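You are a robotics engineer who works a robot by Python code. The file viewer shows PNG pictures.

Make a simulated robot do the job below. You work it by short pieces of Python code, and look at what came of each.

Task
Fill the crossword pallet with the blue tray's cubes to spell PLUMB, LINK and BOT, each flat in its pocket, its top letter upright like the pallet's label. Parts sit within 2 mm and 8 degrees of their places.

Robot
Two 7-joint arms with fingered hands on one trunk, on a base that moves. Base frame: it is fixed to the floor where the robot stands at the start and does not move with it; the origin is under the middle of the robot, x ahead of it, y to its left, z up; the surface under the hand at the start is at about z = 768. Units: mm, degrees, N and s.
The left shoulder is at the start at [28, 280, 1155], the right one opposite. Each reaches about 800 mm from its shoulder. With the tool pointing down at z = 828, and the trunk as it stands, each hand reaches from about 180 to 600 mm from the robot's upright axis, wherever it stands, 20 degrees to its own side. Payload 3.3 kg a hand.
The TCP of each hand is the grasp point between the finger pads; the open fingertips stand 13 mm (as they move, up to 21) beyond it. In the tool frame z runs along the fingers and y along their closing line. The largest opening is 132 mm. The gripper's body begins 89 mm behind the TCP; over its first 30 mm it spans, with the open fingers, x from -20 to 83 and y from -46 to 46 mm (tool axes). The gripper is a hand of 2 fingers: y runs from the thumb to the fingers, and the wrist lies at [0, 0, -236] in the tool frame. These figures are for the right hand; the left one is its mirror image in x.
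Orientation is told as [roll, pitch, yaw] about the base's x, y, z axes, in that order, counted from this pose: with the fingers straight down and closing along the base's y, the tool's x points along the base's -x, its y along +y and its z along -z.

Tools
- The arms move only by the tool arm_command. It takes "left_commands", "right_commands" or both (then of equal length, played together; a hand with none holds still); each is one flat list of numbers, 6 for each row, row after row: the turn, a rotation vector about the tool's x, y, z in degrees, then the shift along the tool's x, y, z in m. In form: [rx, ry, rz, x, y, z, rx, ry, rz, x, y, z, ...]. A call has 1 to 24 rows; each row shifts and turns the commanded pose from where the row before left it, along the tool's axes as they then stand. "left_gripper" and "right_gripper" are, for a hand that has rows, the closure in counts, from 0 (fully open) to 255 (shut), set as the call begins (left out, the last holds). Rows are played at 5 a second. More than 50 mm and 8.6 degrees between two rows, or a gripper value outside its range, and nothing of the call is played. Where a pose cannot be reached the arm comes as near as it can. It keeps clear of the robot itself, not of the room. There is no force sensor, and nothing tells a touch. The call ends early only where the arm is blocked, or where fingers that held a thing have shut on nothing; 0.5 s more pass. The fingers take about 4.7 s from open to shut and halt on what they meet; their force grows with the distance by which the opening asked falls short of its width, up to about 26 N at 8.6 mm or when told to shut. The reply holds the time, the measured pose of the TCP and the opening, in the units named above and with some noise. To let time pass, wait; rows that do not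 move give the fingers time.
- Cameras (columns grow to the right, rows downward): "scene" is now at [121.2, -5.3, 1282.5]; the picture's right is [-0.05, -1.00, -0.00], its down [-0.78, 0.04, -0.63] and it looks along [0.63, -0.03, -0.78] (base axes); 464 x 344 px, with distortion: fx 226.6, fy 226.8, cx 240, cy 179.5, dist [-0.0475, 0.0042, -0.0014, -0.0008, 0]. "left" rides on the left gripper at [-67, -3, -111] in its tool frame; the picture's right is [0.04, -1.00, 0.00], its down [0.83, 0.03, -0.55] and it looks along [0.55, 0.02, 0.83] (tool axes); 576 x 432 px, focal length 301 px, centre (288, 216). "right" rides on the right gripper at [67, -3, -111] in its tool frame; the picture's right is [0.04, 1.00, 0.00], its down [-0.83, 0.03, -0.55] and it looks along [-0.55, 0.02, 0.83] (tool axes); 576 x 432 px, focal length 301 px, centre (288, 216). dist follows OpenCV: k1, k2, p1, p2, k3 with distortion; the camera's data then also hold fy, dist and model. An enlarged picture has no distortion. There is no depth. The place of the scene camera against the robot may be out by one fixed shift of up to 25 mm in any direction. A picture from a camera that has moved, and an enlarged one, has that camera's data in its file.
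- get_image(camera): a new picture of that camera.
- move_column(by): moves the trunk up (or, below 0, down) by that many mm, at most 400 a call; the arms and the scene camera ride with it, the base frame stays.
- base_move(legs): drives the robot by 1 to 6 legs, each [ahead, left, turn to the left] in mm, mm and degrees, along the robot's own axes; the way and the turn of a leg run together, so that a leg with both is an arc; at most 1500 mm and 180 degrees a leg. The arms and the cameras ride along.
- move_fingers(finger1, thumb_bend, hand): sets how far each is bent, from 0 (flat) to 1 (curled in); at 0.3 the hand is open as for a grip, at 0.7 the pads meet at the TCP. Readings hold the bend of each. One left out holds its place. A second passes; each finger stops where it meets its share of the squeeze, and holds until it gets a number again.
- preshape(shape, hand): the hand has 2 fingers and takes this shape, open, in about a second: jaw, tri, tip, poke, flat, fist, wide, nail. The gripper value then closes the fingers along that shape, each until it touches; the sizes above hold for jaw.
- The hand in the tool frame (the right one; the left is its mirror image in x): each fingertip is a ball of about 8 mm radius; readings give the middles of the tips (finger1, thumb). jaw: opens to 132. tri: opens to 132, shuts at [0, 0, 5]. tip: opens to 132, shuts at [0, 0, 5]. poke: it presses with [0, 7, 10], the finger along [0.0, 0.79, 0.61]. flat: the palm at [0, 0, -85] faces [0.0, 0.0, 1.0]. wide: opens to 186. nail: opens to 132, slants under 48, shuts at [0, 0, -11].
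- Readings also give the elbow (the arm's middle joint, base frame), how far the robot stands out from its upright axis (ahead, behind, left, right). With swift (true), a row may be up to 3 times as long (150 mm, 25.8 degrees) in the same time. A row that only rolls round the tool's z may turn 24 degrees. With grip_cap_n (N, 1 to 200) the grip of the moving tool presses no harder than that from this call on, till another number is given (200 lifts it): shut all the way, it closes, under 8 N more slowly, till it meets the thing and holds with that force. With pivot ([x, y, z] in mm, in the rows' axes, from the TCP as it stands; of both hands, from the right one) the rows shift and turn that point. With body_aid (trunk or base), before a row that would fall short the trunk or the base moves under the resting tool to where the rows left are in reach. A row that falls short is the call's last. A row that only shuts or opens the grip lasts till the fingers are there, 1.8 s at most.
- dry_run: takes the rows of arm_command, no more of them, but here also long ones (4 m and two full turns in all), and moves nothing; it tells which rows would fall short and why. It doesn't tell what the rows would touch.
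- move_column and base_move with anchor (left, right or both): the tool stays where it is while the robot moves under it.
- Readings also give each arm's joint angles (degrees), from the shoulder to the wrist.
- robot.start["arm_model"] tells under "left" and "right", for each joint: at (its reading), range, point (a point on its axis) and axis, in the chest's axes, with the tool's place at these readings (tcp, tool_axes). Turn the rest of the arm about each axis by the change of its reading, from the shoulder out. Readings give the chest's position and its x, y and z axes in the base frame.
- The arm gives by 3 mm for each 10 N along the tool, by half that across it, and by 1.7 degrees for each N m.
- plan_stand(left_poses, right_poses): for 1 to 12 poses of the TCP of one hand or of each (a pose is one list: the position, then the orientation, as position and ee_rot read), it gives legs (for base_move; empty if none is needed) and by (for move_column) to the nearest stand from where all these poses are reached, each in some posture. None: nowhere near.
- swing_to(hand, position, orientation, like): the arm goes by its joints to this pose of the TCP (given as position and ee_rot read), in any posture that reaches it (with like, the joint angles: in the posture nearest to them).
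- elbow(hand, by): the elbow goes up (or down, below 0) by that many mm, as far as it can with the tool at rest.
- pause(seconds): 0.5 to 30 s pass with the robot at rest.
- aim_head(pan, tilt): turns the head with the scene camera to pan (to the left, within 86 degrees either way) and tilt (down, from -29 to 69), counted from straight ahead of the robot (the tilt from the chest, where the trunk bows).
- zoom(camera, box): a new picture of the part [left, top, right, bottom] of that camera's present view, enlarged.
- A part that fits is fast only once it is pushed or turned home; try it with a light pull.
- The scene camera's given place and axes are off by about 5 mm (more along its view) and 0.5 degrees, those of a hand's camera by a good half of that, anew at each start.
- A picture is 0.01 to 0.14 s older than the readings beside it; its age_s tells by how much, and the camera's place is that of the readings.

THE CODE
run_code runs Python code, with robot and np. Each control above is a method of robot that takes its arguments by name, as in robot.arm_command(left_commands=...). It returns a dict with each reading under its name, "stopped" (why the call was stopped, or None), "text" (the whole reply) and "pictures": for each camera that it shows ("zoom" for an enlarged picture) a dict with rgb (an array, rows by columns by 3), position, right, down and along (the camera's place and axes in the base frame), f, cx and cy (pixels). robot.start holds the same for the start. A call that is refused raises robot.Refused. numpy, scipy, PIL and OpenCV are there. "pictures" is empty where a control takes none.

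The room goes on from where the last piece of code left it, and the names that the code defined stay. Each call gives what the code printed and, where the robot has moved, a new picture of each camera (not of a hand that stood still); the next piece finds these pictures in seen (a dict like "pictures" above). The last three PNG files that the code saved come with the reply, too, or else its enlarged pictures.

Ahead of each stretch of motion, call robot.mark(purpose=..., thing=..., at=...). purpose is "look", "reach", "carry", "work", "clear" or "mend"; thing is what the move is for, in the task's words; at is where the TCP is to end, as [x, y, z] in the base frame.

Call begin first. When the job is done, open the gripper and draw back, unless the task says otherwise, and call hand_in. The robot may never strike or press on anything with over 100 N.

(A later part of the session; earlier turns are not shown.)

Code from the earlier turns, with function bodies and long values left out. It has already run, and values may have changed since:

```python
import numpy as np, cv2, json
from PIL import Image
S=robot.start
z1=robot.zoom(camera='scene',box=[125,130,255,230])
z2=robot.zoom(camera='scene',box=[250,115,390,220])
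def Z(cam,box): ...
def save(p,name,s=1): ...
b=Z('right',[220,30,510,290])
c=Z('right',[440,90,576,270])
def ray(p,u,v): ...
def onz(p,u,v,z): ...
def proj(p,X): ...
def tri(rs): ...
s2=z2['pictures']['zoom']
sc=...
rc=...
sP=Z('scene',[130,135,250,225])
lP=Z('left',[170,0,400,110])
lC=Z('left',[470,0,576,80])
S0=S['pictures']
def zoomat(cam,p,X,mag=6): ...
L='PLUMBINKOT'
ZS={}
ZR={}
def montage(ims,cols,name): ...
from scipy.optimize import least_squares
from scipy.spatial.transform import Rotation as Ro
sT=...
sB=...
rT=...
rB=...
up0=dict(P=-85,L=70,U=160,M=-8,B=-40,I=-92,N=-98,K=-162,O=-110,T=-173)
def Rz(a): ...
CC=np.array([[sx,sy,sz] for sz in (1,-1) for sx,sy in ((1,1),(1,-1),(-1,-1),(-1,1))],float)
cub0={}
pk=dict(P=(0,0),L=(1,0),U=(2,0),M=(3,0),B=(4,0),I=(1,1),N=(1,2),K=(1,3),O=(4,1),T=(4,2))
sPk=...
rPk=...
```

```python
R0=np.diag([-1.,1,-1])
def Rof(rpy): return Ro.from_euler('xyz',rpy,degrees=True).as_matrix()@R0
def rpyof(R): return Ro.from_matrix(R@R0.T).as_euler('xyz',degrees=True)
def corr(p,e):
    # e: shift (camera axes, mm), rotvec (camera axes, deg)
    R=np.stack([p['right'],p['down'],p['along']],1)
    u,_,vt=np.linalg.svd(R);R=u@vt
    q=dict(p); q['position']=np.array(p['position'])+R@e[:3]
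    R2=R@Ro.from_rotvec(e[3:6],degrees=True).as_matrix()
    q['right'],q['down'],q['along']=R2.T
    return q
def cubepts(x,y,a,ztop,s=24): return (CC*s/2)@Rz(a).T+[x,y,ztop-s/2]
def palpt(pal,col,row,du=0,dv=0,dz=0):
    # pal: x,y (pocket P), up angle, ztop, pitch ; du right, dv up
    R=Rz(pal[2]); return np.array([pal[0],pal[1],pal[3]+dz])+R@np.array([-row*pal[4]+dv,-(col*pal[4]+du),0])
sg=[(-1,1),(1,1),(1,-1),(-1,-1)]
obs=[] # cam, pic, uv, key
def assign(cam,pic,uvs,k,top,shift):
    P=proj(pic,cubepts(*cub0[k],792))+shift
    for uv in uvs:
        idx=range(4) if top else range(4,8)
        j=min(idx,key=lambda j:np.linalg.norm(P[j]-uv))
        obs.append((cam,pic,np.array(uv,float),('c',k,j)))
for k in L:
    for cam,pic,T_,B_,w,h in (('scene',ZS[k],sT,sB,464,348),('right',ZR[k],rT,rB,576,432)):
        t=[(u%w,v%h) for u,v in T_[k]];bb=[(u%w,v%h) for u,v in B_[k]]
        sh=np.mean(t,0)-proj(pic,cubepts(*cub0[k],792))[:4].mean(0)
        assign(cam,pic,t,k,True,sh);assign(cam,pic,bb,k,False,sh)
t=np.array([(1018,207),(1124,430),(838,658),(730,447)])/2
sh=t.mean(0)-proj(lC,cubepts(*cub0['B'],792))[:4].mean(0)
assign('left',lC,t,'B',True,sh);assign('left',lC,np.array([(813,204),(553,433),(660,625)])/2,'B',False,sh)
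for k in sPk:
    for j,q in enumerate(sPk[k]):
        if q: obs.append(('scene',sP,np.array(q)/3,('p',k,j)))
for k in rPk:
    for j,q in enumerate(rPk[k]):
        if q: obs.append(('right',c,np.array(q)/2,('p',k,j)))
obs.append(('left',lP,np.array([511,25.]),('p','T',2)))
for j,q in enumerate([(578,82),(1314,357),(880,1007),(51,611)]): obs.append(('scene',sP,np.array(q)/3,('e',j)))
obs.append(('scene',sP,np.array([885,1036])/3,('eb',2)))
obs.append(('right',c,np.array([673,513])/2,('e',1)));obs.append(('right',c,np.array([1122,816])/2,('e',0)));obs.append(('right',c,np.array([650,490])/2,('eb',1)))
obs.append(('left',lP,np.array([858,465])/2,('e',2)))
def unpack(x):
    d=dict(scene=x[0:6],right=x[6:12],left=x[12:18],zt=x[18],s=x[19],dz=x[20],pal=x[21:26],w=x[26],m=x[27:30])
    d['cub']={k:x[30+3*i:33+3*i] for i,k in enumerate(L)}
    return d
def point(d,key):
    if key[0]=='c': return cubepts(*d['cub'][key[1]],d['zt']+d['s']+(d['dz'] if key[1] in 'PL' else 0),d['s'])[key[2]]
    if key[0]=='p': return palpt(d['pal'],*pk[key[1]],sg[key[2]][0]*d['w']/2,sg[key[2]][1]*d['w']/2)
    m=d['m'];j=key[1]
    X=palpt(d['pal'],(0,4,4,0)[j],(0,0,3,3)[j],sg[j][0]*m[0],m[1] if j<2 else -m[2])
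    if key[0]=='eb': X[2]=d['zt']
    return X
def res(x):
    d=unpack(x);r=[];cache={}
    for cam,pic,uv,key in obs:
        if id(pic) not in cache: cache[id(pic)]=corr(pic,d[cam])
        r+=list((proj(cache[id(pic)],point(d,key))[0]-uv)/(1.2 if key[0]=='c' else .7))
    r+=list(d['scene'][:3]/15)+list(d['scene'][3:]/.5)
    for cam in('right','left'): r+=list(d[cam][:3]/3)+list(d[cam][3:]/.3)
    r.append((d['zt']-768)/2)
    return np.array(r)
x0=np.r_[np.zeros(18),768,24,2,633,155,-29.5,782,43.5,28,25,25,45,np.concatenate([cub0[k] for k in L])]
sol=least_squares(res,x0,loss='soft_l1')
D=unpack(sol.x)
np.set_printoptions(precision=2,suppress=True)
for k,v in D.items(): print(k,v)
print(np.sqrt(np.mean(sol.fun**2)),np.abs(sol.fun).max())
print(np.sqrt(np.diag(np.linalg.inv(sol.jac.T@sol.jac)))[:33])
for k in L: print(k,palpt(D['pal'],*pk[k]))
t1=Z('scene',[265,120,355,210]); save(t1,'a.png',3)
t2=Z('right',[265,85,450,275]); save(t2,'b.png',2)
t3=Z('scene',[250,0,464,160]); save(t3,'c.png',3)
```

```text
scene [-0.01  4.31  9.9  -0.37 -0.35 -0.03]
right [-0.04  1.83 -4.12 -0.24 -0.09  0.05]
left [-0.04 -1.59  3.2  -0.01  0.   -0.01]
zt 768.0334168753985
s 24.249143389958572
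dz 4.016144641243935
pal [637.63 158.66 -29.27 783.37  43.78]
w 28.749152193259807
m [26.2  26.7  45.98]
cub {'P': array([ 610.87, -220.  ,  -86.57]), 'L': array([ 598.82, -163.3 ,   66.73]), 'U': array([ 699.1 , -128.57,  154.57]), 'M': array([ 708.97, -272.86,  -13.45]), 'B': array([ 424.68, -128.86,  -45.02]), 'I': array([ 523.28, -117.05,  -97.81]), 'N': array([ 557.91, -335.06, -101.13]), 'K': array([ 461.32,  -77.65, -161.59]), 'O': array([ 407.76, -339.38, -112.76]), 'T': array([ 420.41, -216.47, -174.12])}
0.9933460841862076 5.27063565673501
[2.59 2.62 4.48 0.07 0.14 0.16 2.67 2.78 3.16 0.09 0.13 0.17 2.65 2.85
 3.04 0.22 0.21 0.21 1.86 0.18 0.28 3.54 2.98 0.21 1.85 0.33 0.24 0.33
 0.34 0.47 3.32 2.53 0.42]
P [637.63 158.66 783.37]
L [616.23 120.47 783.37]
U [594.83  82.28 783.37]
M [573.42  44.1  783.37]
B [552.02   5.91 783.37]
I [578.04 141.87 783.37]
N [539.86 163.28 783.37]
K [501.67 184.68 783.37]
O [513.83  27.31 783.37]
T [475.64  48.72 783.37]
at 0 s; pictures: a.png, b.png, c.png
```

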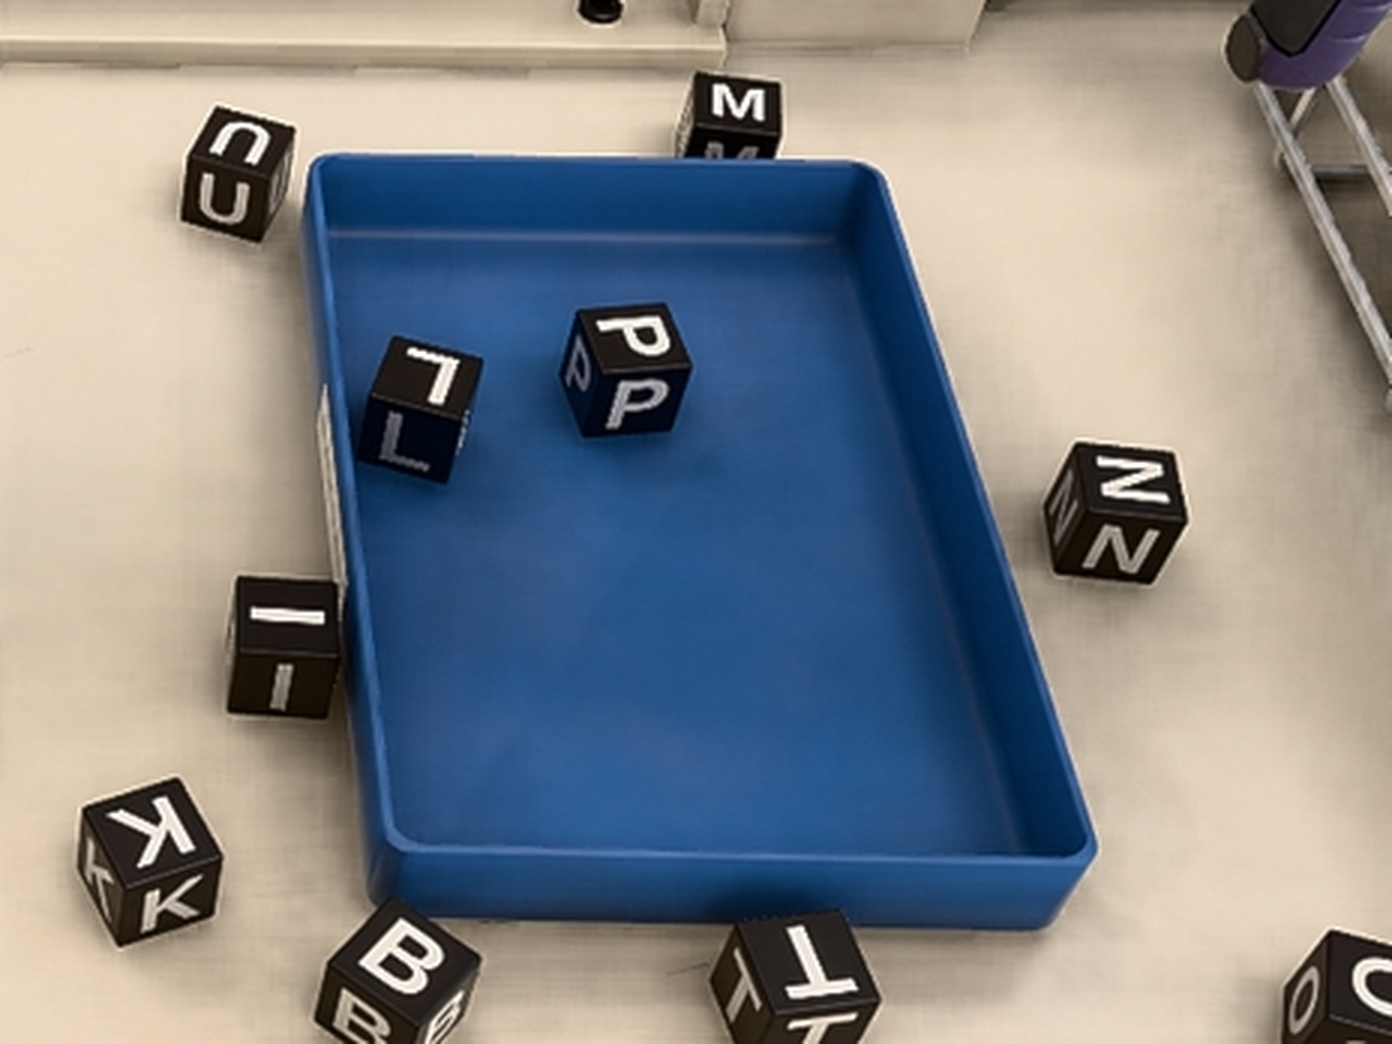

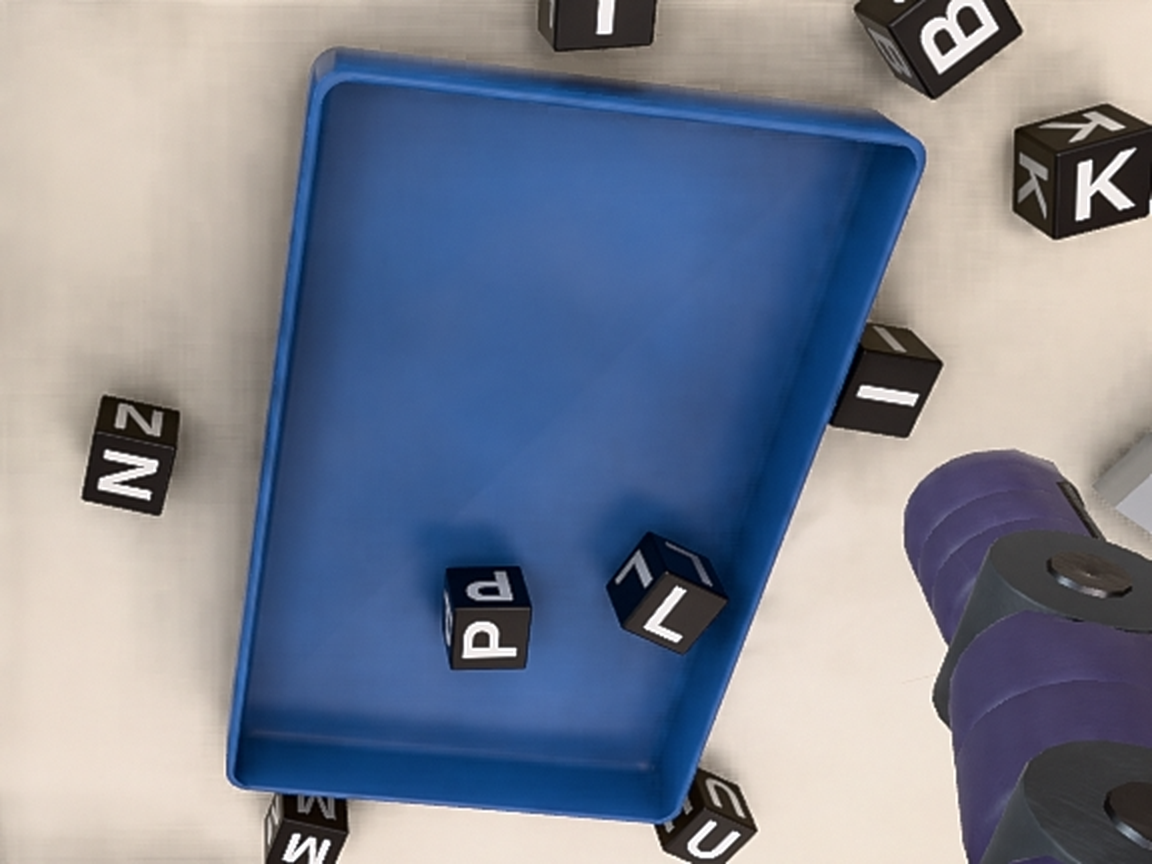

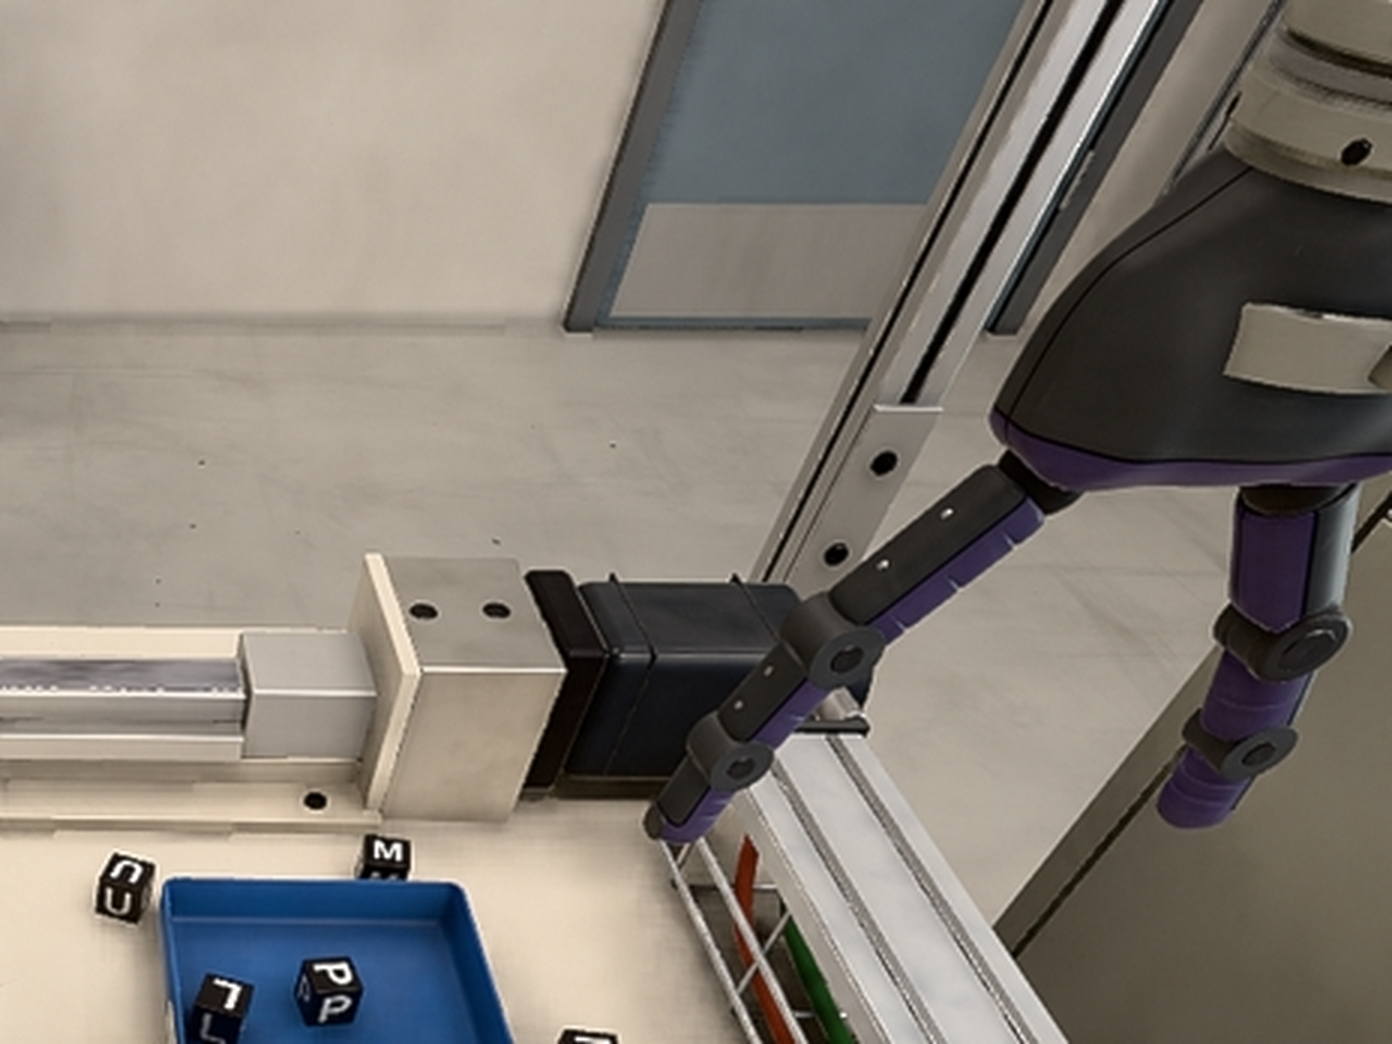

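```python
cs=lambda p:corr(p,D['scene']); cr=lambda p:corr(p,D['right']); cl=lambda p:corr(p,D['left'])
def T2(p,uv,s,q,uv2,s2_): 
    X,e=tri([ray(p,uv[0]/s,uv[1]/s),ray(q,uv2[0]/s2_,uv2[1]/s2_)]);return X,np.round(e[0],1)
print('rim')
for u,v in [((306,153),(674,825)),((884,161),(225,788)),((1103,864),(315,68)),((384,848),(932,140))]:
    print(T2(cs(t1),u,3,cr(t2),v,2))
print('tray bottom',onz(cs(t1),1050/3,931/3,768),onz(cs(t1),500/3,920/3,768))
print('block bottom',[onz(cs(t3),u/3,v/3,768) for u,v in [(383,822),(510,824),(380,832),(0,828)]])
for z in(840,860,880): print(z,[onz(cs(t3),u/3,v/3,z) for u,v in [(420,670),(566,671),(518,559),(385,557)]])
def ortho(p,z,xr=(200,900),yr=(-520,320),s=1.5):
    xs=np.arange(xr[1],xr[0],-1/s);ys=np.arange(yr[1],yr[0],-1/s)
    X,Y=np.meshgrid(xs,ys,indexing='ij')
    uv=proj(p,np.stack([X.ravel(),Y.ravel(),np.full(X.size,z)],1)).astype(np.float32)
    return cv2.remap(p['rgb'],uv[:,0].reshape(X.shape),uv[:,1].reshape(X.shape),cv2.INTER_CUBIC)
o=ortho(cs(s2),795,(370,800),(-400,-30),3)
for x in range(400,800,50): cv2.line(o,(0,(800-x)*3),(o.shape[1],(800-x)*3),(255,0,0),1);cv2.putText(o,str(x),(0,(800-x)*3),0,.6,(255,0,0),1)
for y in range(-350,-30,50): cv2.line(o,((-30-y)*3,0),((-30-y)*3,o.shape[0]),(255,0,0),1);cv2.putText(o,str(y),((-30-y)*3,20),0,.6,(255,0,0),1)
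save(o,'a.png')
save(Z('scene',[0,0,464,344]),'b.png',3)
save(S0['left'],'c.png',2)
```

```text
rim
(array([ 688.84, -144.67,  795.55]), np.float64(0.1))
(array([ 674.57, -303.21,  798.77]), np.float64(0.4))
(array([ 439.59, -286.72,  796.26]), np.float64(0.3))
(array([ 450.83, -128.2 ,  796.44]), np.float64(0.3))
tray bottom [ 440.72 -284.89  768.  ] [ 449.38 -158.96  768.  ]
block bottom [array([ 764.62, -290.19,  768.  ]), array([ 759.21, -363.96,  768.  ]), array([ 755.52, -286.18,  768.  ]), array([769.82, -64.95, 768.  ])]
840 [array([ 807.47, -303.67,  840.  ]), array([ 802.39, -385.57,  840.  ]), array([ 926.39, -396.46,  840.  ]), array([ 933.03, -314.7 ,  840.  ])]
860 [array([ 775.83, -289.87,  860.  ]), array([ 770.99, -367.98,  860.  ]), array([ 889.25, -378.36,  860.  ]), array([ 895.58, -300.38,  860.  ])]
880 [array([ 744.2 , -276.06,  880.  ]), array([ 739.59, -350.38,  880.  ]), array([ 852.11, -360.26,  880.  ]), array([ 858.13, -286.06,  880.  ])]
at 0 s; pictures: a.png, b.png, c.png
```

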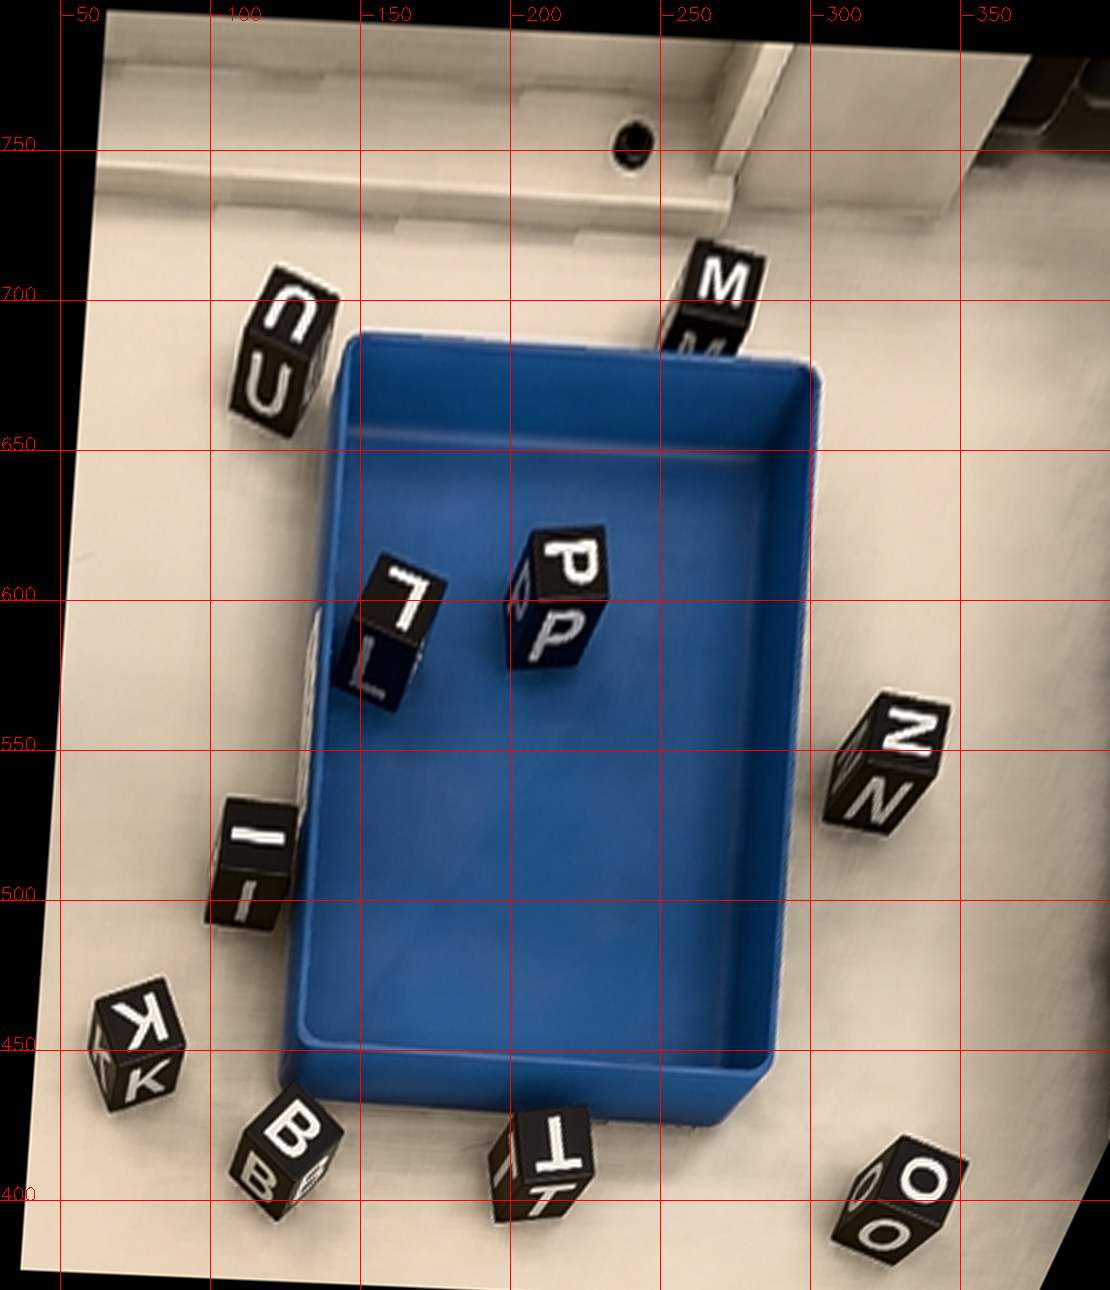

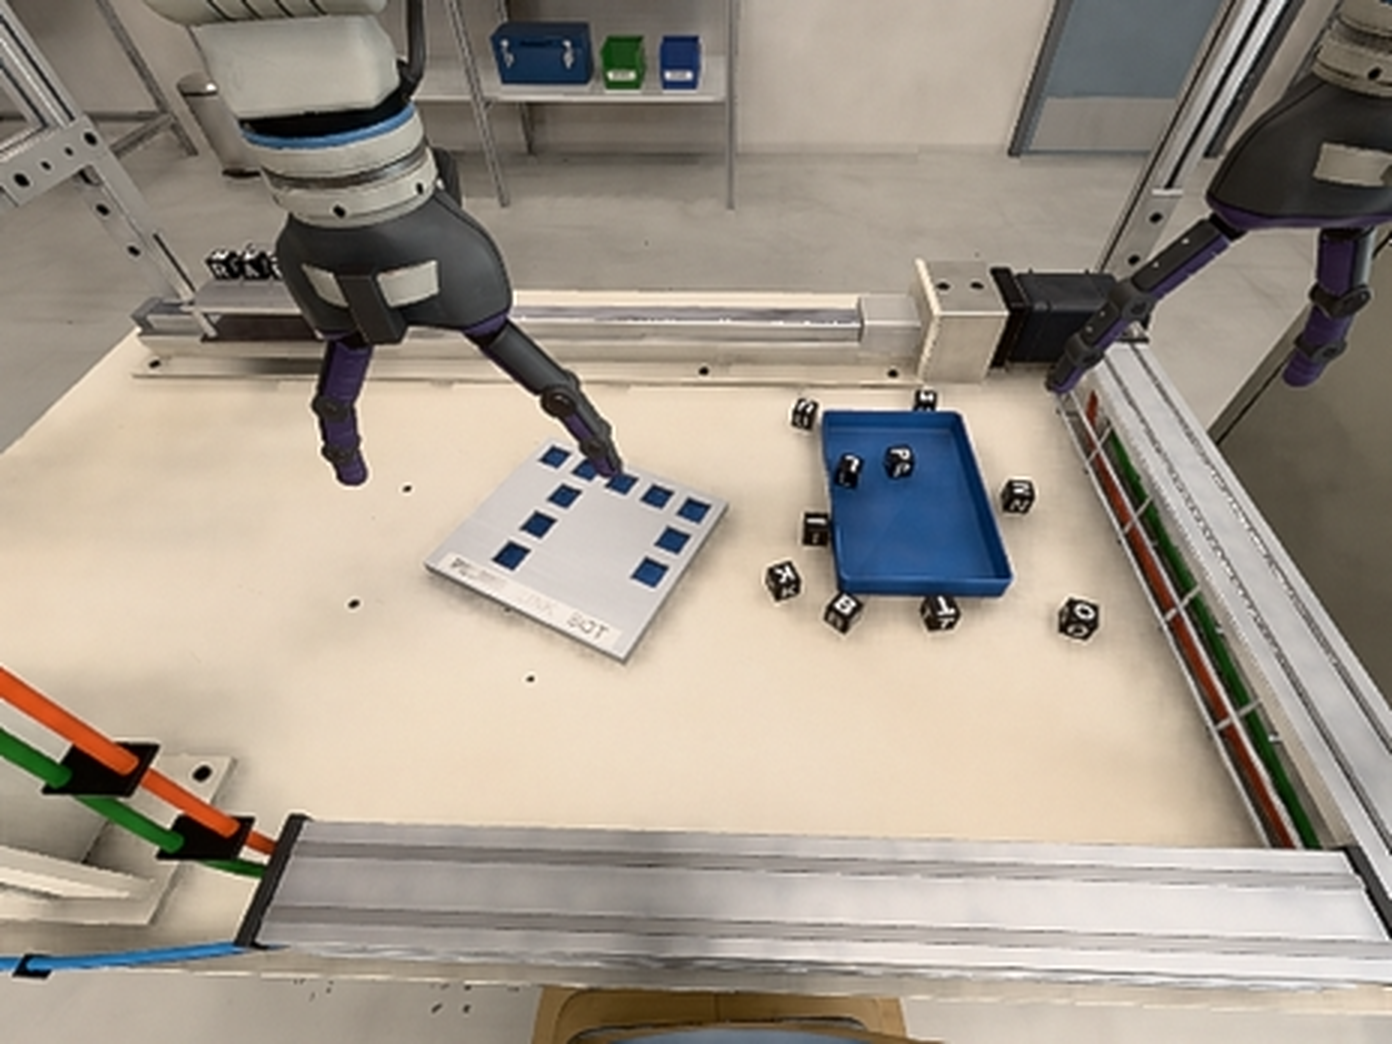

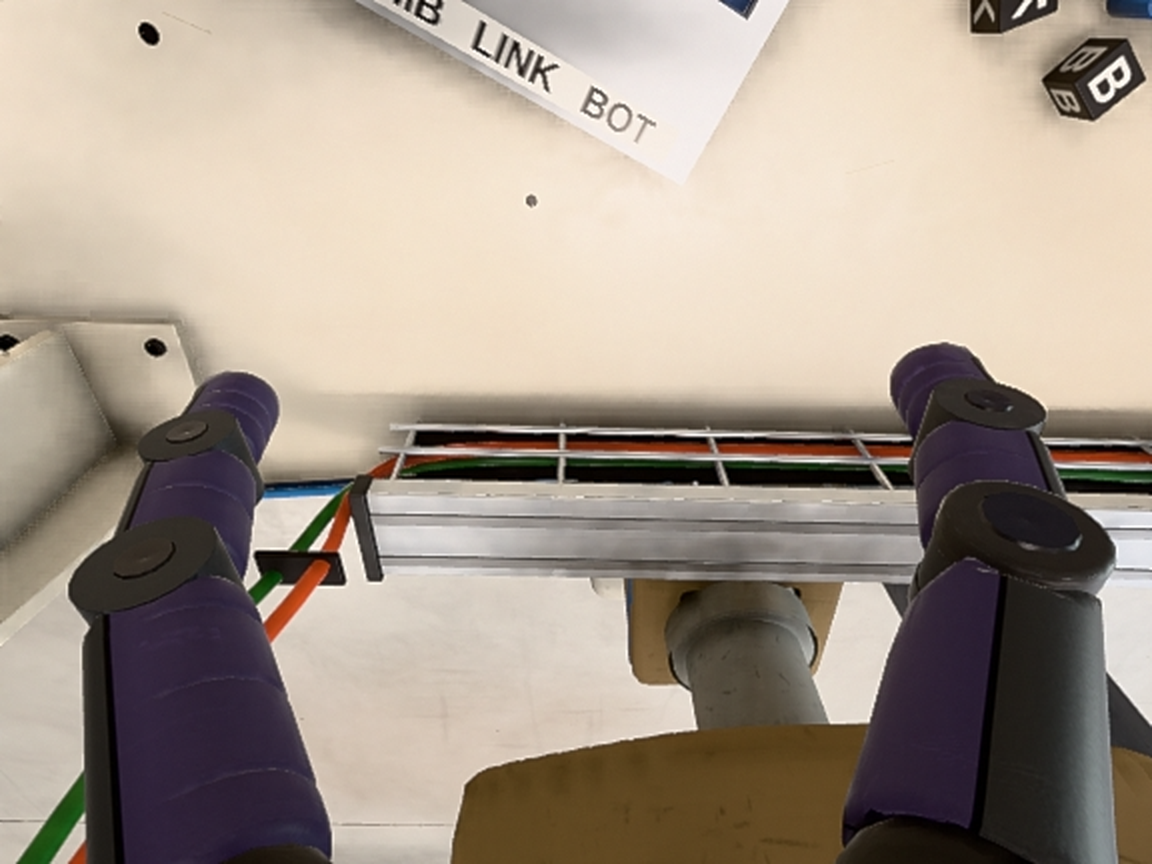

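```python
full=Z('scene',[0,0,464,344])
print('rail',T2(cs(full),(305,818),3,cl(S0['left']),(368,478),2),T2(cs(full),(255,946),3,cl(S0['left']),(383,580),2))
print('table edge',[onz(cs(full),u/3,v/3,768) for u,v in[(100,970),(600,985),(1200,1010)]], onz(cl(S0['left']),300/2,492/2,768))
for uv in [(700,990),(540,1000),(900,1010)]:
    print('scene tan',[onz(cs(full),uv[0]/3,uv[1]/3,z) for z in (200,300,500,700)])
for uv in [(700,725),(470,785),(640,685),(740,585),(700,700),(815,690)]:
    print('left',uv,[onz(cl(S0['left']),uv[0]/2,uv[1]/2,z).round() for z in (300,600,800,900,1000)])
AM=S['arm_model']
def fk(hand,q,allpts=False):
    m=AM[hand];R=np.eye(3);t=np.zeros(3);P=[];A=[]
    for i in range(7):
        a=np.array(m['axis'][i]);a=a/np.linalg.norm(a);p=np.array(m['point'][i])
        P.append(R@p+t);A.append(R@a)
        th=np.radians(q[i]-m['at'][i]);K=np.array([[0,-a[2],a[1]],[a[2],0,-a[0]],[-a[1],a[0],0]])
        Ri=np.eye(3)+np.sin(th)*K+(1-np.cos(th))*K@K
        t=t+R@(p-Ri@p);R=R@Ri
    X=R@np.array(m['tcp'])+t;Rt=R@np.array(m['tool_axes']).T
    return (X,Rt,np.array(P),np.array(A)) if allpts else (X,Rt)
for h in('left','right'):
    X,Rt,P,A=fk(h,[0,0,0,0,0,0,0],True);print(h,X,Rt,P,A,X-236*Rt[:,2],sep='\n')
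for k in L:
    cu=D['cub'][k];pp=palpt(D['pal'],*pk[k])
    r=robot.plan_stand(right_poses=[[cu[0],cu[1],797,0,0,0],[pp[0],pp[1],803,0,0,0]])
    print(k,r['text'])
```

```text
rail (array([245.16, 254.26, 847.99]), np.float64(2.0)) (array([174.9 , 254.67, 859.01]), np.float64(1.6))
table edge [array([176.75, 407.47, 768.  ]), array([154.7 ,  74.02, 768.  ]), array([ 125.6 , -310.91,  768.  ])] [174.01 344.14 768.  ]
scene tan [array([177.78,  24.37, 200.  ]), array([172.76,  21.59, 300.  ]), array([162.74,  16.03, 500.  ]), array([152.72,  10.48, 700.  ])]
scene tan [array([175.73, 244.91, 200.  ]), array([170.91, 221.56, 300.  ]), array([161.27, 174.86, 500.  ]), array([151.63, 128.16, 700.  ])]
scene tan [array([ 144.25, -247.66,  200.  ]), array([ 142.37, -225.07,  300.  ]), array([ 138.6 , -179.88,  500.  ]), array([ 134.83, -134.68,  700.  ])]
left (700, 725) [array([-958., -119.,  300.]), array([-442.,  -30.,  600.]), array([-98.,  29., 800.]), array([ 73.,  58., 900.]), array([ 245.,   88., 1000.])]
left (470, 785) [array([-1220.,   479.,   300.]), array([-608.,  349.,  600.]), array([-201.,  263.,  800.]), array([  3., 220., 900.]), array([ 207.,  176., 1000.])]
left (640, 685) [array([-790.,   30.,  300.]), array([-335.,   64.,  600.]), array([-32.,  87., 800.]), array([119.,  98., 900.]), array([ 270.,  110., 1000.])]
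left (740, 585) [array([-468., -162.,  300.]), array([-131.,  -58.,  600.]), array([ 93.,  12., 800.]), array([206.,  46., 900.]), array([ 318.,   81., 1000.])]
left (700, 700) [array([-854., -111.,  300.]), array([-376.,  -26.,  600.]), array([-58.,  32., 800.]), array([102.,  60., 900.]), array([ 261.,   89., 1000.])]
left (815, 690) [array([-826., -372.,  300.]), array([-358., -191.,  600.]), array([-47., -71., 800.]), array([109., -10., 900.]), array([ 265.,   50., 1000.])]
left
[  18.53  280.57 -795.52]
[[ 0.  1.  0.]
 [ 1. -0. -0.]
 [-0.  0. -1.]]
[[  15.3   215.      0.7 ]
 [  15.26  281.1     0.68]
 [  15.62  281.05  -86.67]
 [  44.78  280.87 -290.38]
 [  17.23  280.74 -488.47]
 [  17.55  280.66 -559.19]
 [  17.75  280.68 -614.24]]
[[ 0. -1.  0.]
 [ 1. -0.  0.]
 [-0.  0.  1.]
 [-0. -1.  0.]
 [ 1. -0.  0.]
 [-0. -1.  0.]
 [-0.  0.  1.]]
[  17.58  280.74 -559.53]
right
[  18.36 -279.95 -795.26]
[[-0.  1.  0.]
 [ 1.  0. -0.]
 [-0.  0. -1.]]
[[  15.2  -213.3     1.  ]
 [  15.16 -279.3     1.09]
 [  15.51 -279.38  -86.33]
 [  44.66 -279.58 -290.03]
 [  17.17 -279.74 -488.13]
 [  17.47 -279.8  -558.93]
 [  17.62 -279.86 -613.88]]
[[ 0. -1.  0.]
 [-1.  0. -0.]
 [ 0. -0. -1.]
 [ 0. -1.  0.]
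 [-1. -0. -0.]
 [ 0. -1.  0.]
 [ 0. -0. -1.]]
[  17.4  -279.74 -559.26]
P legs: [[0.0, 75.0, 0.0], [0.0, 0.0, 60.0]]
by: 0.0
L legs: [[0.0, 0.0, 60.0]]
by: 0.0
U legs: [[0.0, 0.0, 60.0]]
by: 0.0
M legs: [[0.0, -75.0, 0.0], [0.0, 0.0, 60.0]]
by: 0.0
B legs: [[0.0, 75.0, 0.0], [0.0, 0.0, 30.0]]
by: 0.0
I legs: [[0.0, 0.0, 60.0]]
by: 0.0
N legs: [[0.0, 0.0, 60.0]]
by: 0.0
K legs: [[0.0, 150.0, 0.0], [0.0, 0.0, 30.0]]
by: 0.0
O legs: [[0.0, 0.0, 30.0]]
by: 0.0
T legs: [[0.0, 0.0, 30.0]]
by: 0.0
at 0 s; pictures: scene, 034_zoom.png
```

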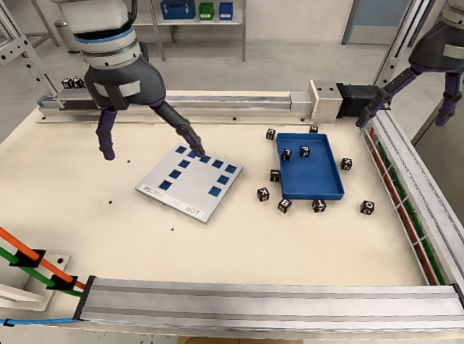

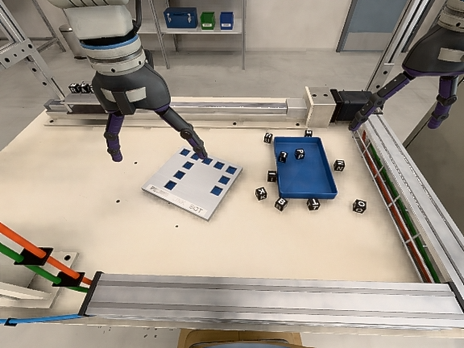

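```python
robot.mark(purpose='look',thing='room on the left for turning the base',at=S['right_position'])
r=robot.aim_head(pan=60,tilt=35)
print(r['text'])
hl=r['pictures']['scene'] if r['pictures'] else robot.get_image(camera='scene')['pictures']['scene']
save(hl,'a.png',3)
```

```text
time_s: 1.7
left_position: [389.4, 126.8, 1015.3]
left_ee_rot: [0.0, 0.1, 0.1]
left_grip_width: 131.9
left_shape: jaw
left_bend: [0.3, 0.3]
left_fingertips: [[-0.6, 73.9, 5.4], [-0.1, -75.4, 4.5]]
left_joint angles: [126.8, 10.1, -102.9, 90.5, -83.8, 33.9, -101.7]
left_elbow: [271.3, 305.8, 1314.7]
right_position: [427.9, -299.9, 1037.5]
right_ee_rot: [0.1, 0.1, 0.0]
right_grip_width: 132.2
right_shape: jaw
right_bend: [0.3, 0.3]
right_fingertips: [[0.9, 74.0, 5.3], [-0.7, -74.0, 4.6]]
right_joint angles: [136.2, 27.5, -123.8, 85.3, -83.8, 38.7, 48.3]
right_elbow: [233.2, -394.1, 1328.2]
trunk travel left (down, up): [-437.0, 324.0]
robot x, y, heading: [2.0, -0.8, 0.1]
stands out: [481.0, 280.0, 364.0, 471.0]
chest position: [14.4, -1.0, 1155.1]
chest axes: [[0.9991, 0.0, -0.0418], [0.0, 1.0, 0.0007], [0.0418, -0.0007, 0.9991]]
head pan, tilt: [59.9, 35.0]
at 2 s; pictures: scene, a.png
```

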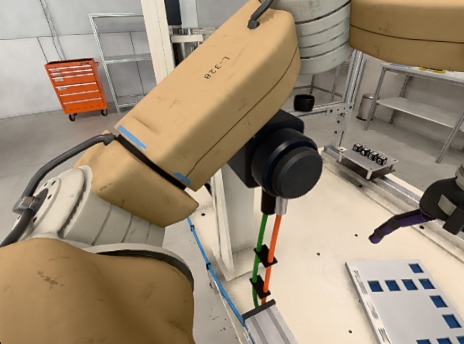

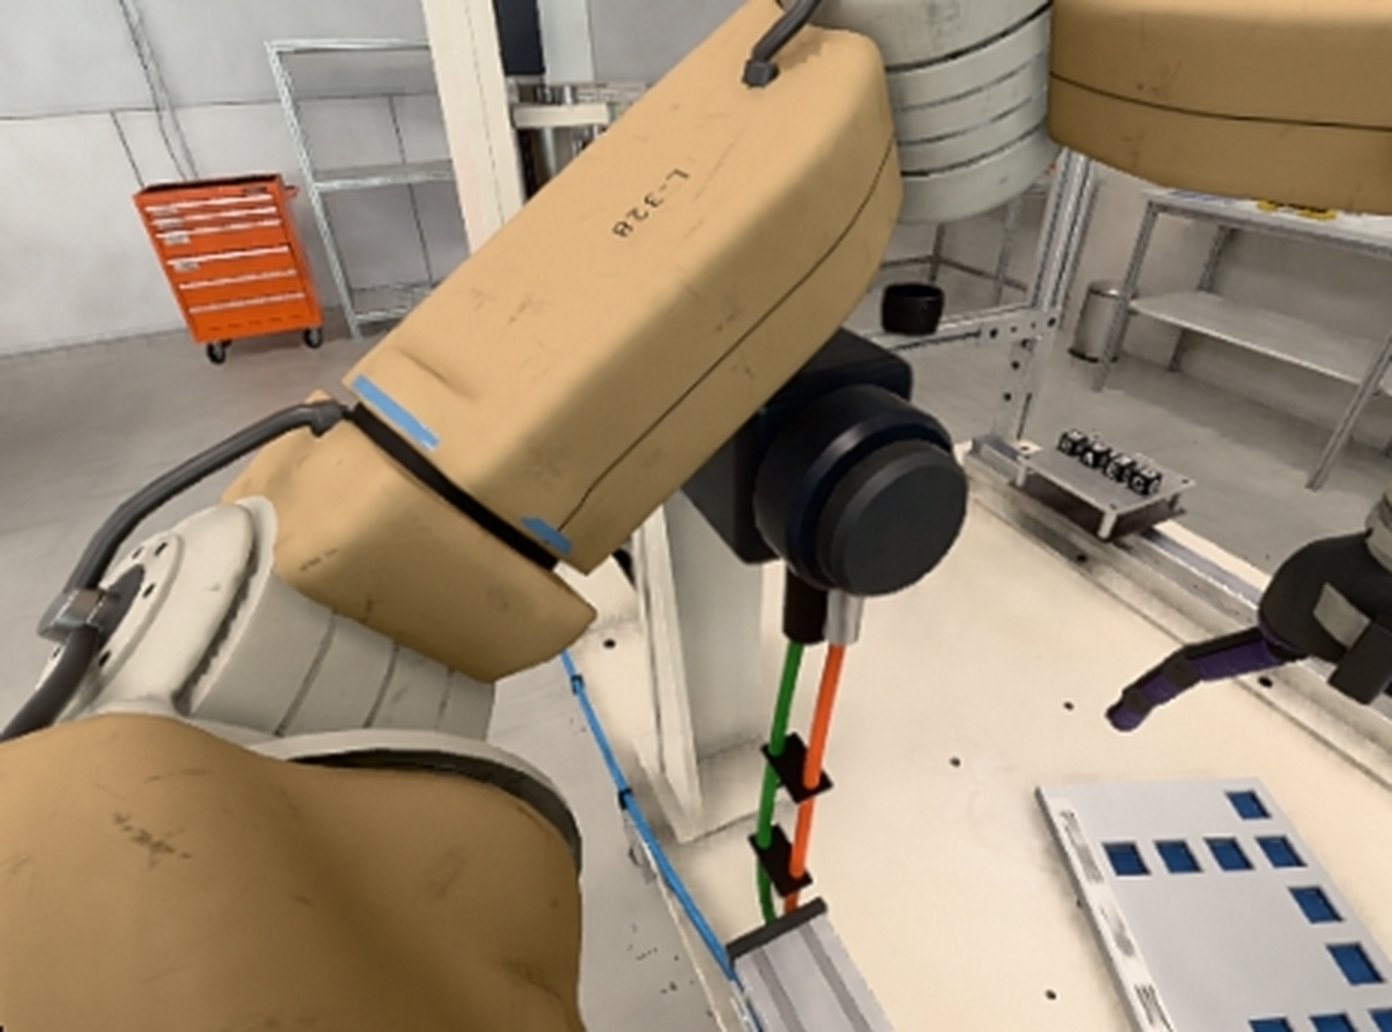

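```python
print({a:(v if a!='rgb' else v.shape) for a,v in hl.items()})
H=cs(hl)
print('clip1',tri([ray(cs(full),205/3,835/3),ray(H,780/3,860/3),ray(cl(S0['left']),150,283.5)]))
print('clip2',tri([ray(cs(full),103/3,768/3),ray(H,795/3,765/3)]))
print('plate corner',onz(cs(full),233/3,757/3,778),onz(H,680/3,840/3,775),onz(H,700/3,810/3,778),onz(H,700/3,755/3,778),onz(H,760/3,735/3,778))
print('pallet check',onz(H,1037/3,787/3,783.4),point(D,('e',3)),onz(H,1257/3,780/3,783.4),point(D,('e',0)))
def onx(p,u,v,x):
    o,d=ray(p,u,v);return o+d*(x-o[0])/d[0]
for name,uv in dict(conn=(824,642),conn2=(824,580),face=(905,528),faceL=(845,530),faceR=(968,505),faceT=(900,465),faceB=(890,597),boxTL=(750,420),boxTR=(912,365),boxBL=(745,562),postL=(430,0),postR=(495,0),lens=(912,305)).items():
    print(name,[onx(H,uv[0]/3,uv[1]/3,x).round() for x in (200,220,240,260,280)])
a=Z('scene',[130,0,400,230]);save(a,'a.png',3)
a2=Z('left',[0,130,260,330]);save(a2,'b.png',2)
```

```text
{'position': array([  83.2,   95.5, 1311.5]), 'right': array([ 0.87, -0.5 , -0.  ]), 'down': array([-0.29, -0.5 , -0.82]), 'along': array([ 0.41,  0.71, -0.57]), 'f': 226.6, 'cx': 240.0, 'cy': 179.5, 'fy': 226.8, 'dist': array([-0.05,  0.  , -0.  , -0.  ,  0.  ]), 'model': 'radial', 'age_s': 0.034, 'rgb': (344, 464, 3)}
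clip1 (array([225.99, 278.37, 897.09]), [np.float64(1.5503120888372688), np.float64(1.4764868847079426), np.float64(0.4736801272825979)])
clip2 (array([240.11, 289.43, 968.16]), [np.float64(1.9291793304949403), np.float64(1.9291793304948872)])
plate corner [313.89 373.58 778.  ] [207.8 387.2 775. ] [234.62 401.72 778.  ] [261.64 451.6  778.  ] [321.72 443.04 778.  ]
pallet check [498.05 267.68 783.4 ] [495.77 268.21 783.37] [674.06 167.63 783.4 ] [673.74 168.46 783.37]
conn [array([ 200.,  230., 1138.]), array([ 220.,  253., 1109.]), array([ 240.,  275., 1080.]), array([ 260.,  298., 1052.]), array([ 280.,  321., 1023.])]
conn2 [array([ 200.,  233., 1163.]), array([ 220.,  257., 1138.]), array([ 240.,  280., 1114.]), array([ 260.,  303., 1090.]), array([ 280.,  327., 1065.])]
face [array([ 200.,  203., 1201.]), array([ 220.,  221., 1184.]), array([ 240.,  240., 1166.]), array([ 260.,  258., 1148.]), array([ 280.,  276., 1130.])]
faceL [array([ 200.,  226., 1187.]), array([ 220.,  248., 1167.]), array([ 240.,  270., 1146.]), array([ 260.,  293., 1126.]), array([ 280.,  315., 1106.])]
faceR [array([ 200.,  186., 1218.]), array([ 220.,  201., 1203.]), array([ 240.,  216., 1189.]), array([ 260.,  231., 1174.]), array([ 280.,  246., 1159.])]
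faceT [array([ 200.,  209., 1217.]), array([ 220.,  228., 1203.]), array([ 240.,  247., 1188.]), array([ 260.,  266., 1173.]), array([ 280.,  285., 1158.])]
faceB [array([ 200.,  204., 1177.]), array([ 220.,  222., 1155.]), array([ 240.,  241., 1133.]), array([ 260.,  259., 1111.]), array([ 280.,  277., 1089.])]
boxTL [array([ 200.,  280., 1200.]), array([ 220.,  312., 1183.]), array([ 240.,  343., 1165.]), array([ 260.,  375., 1147.]), array([ 280.,  406., 1129.])]
boxTR [array([ 200.,  210., 1243.]), array([ 220.,  229., 1233.]), array([ 240.,  249., 1223.]), array([ 260.,  268., 1212.]), array([ 280.,  287., 1202.])]
boxBL [array([ 200.,  282., 1138.]), array([ 220.,  314., 1109.]), array([ 240.,  346., 1081.]), array([ 260.,  377., 1052.]), array([ 280.,  409., 1023.])]
postL [array([ 200.,  691., 1342.]), array([ 220.,  794., 1349.]), array([ 240.,  898., 1356.]), array([ 260., 1001., 1363.]), array([ 280., 1105., 1370.])]
postR [array([ 200.,  526., 1331.]), array([ 220.,  601., 1336.]), array([ 240.,  676., 1341.]), array([ 260.,  750., 1346.]), array([ 280.,  825., 1351.])]
lens [array([ 200.,  213., 1257.]), array([ 220.,  233., 1249.]), array([ 240.,  252., 1241.]), array([ 260.,  272., 1233.]), array([ 280.,  292., 1225.])]
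at 2 s; pictures: a.png, b.png
```

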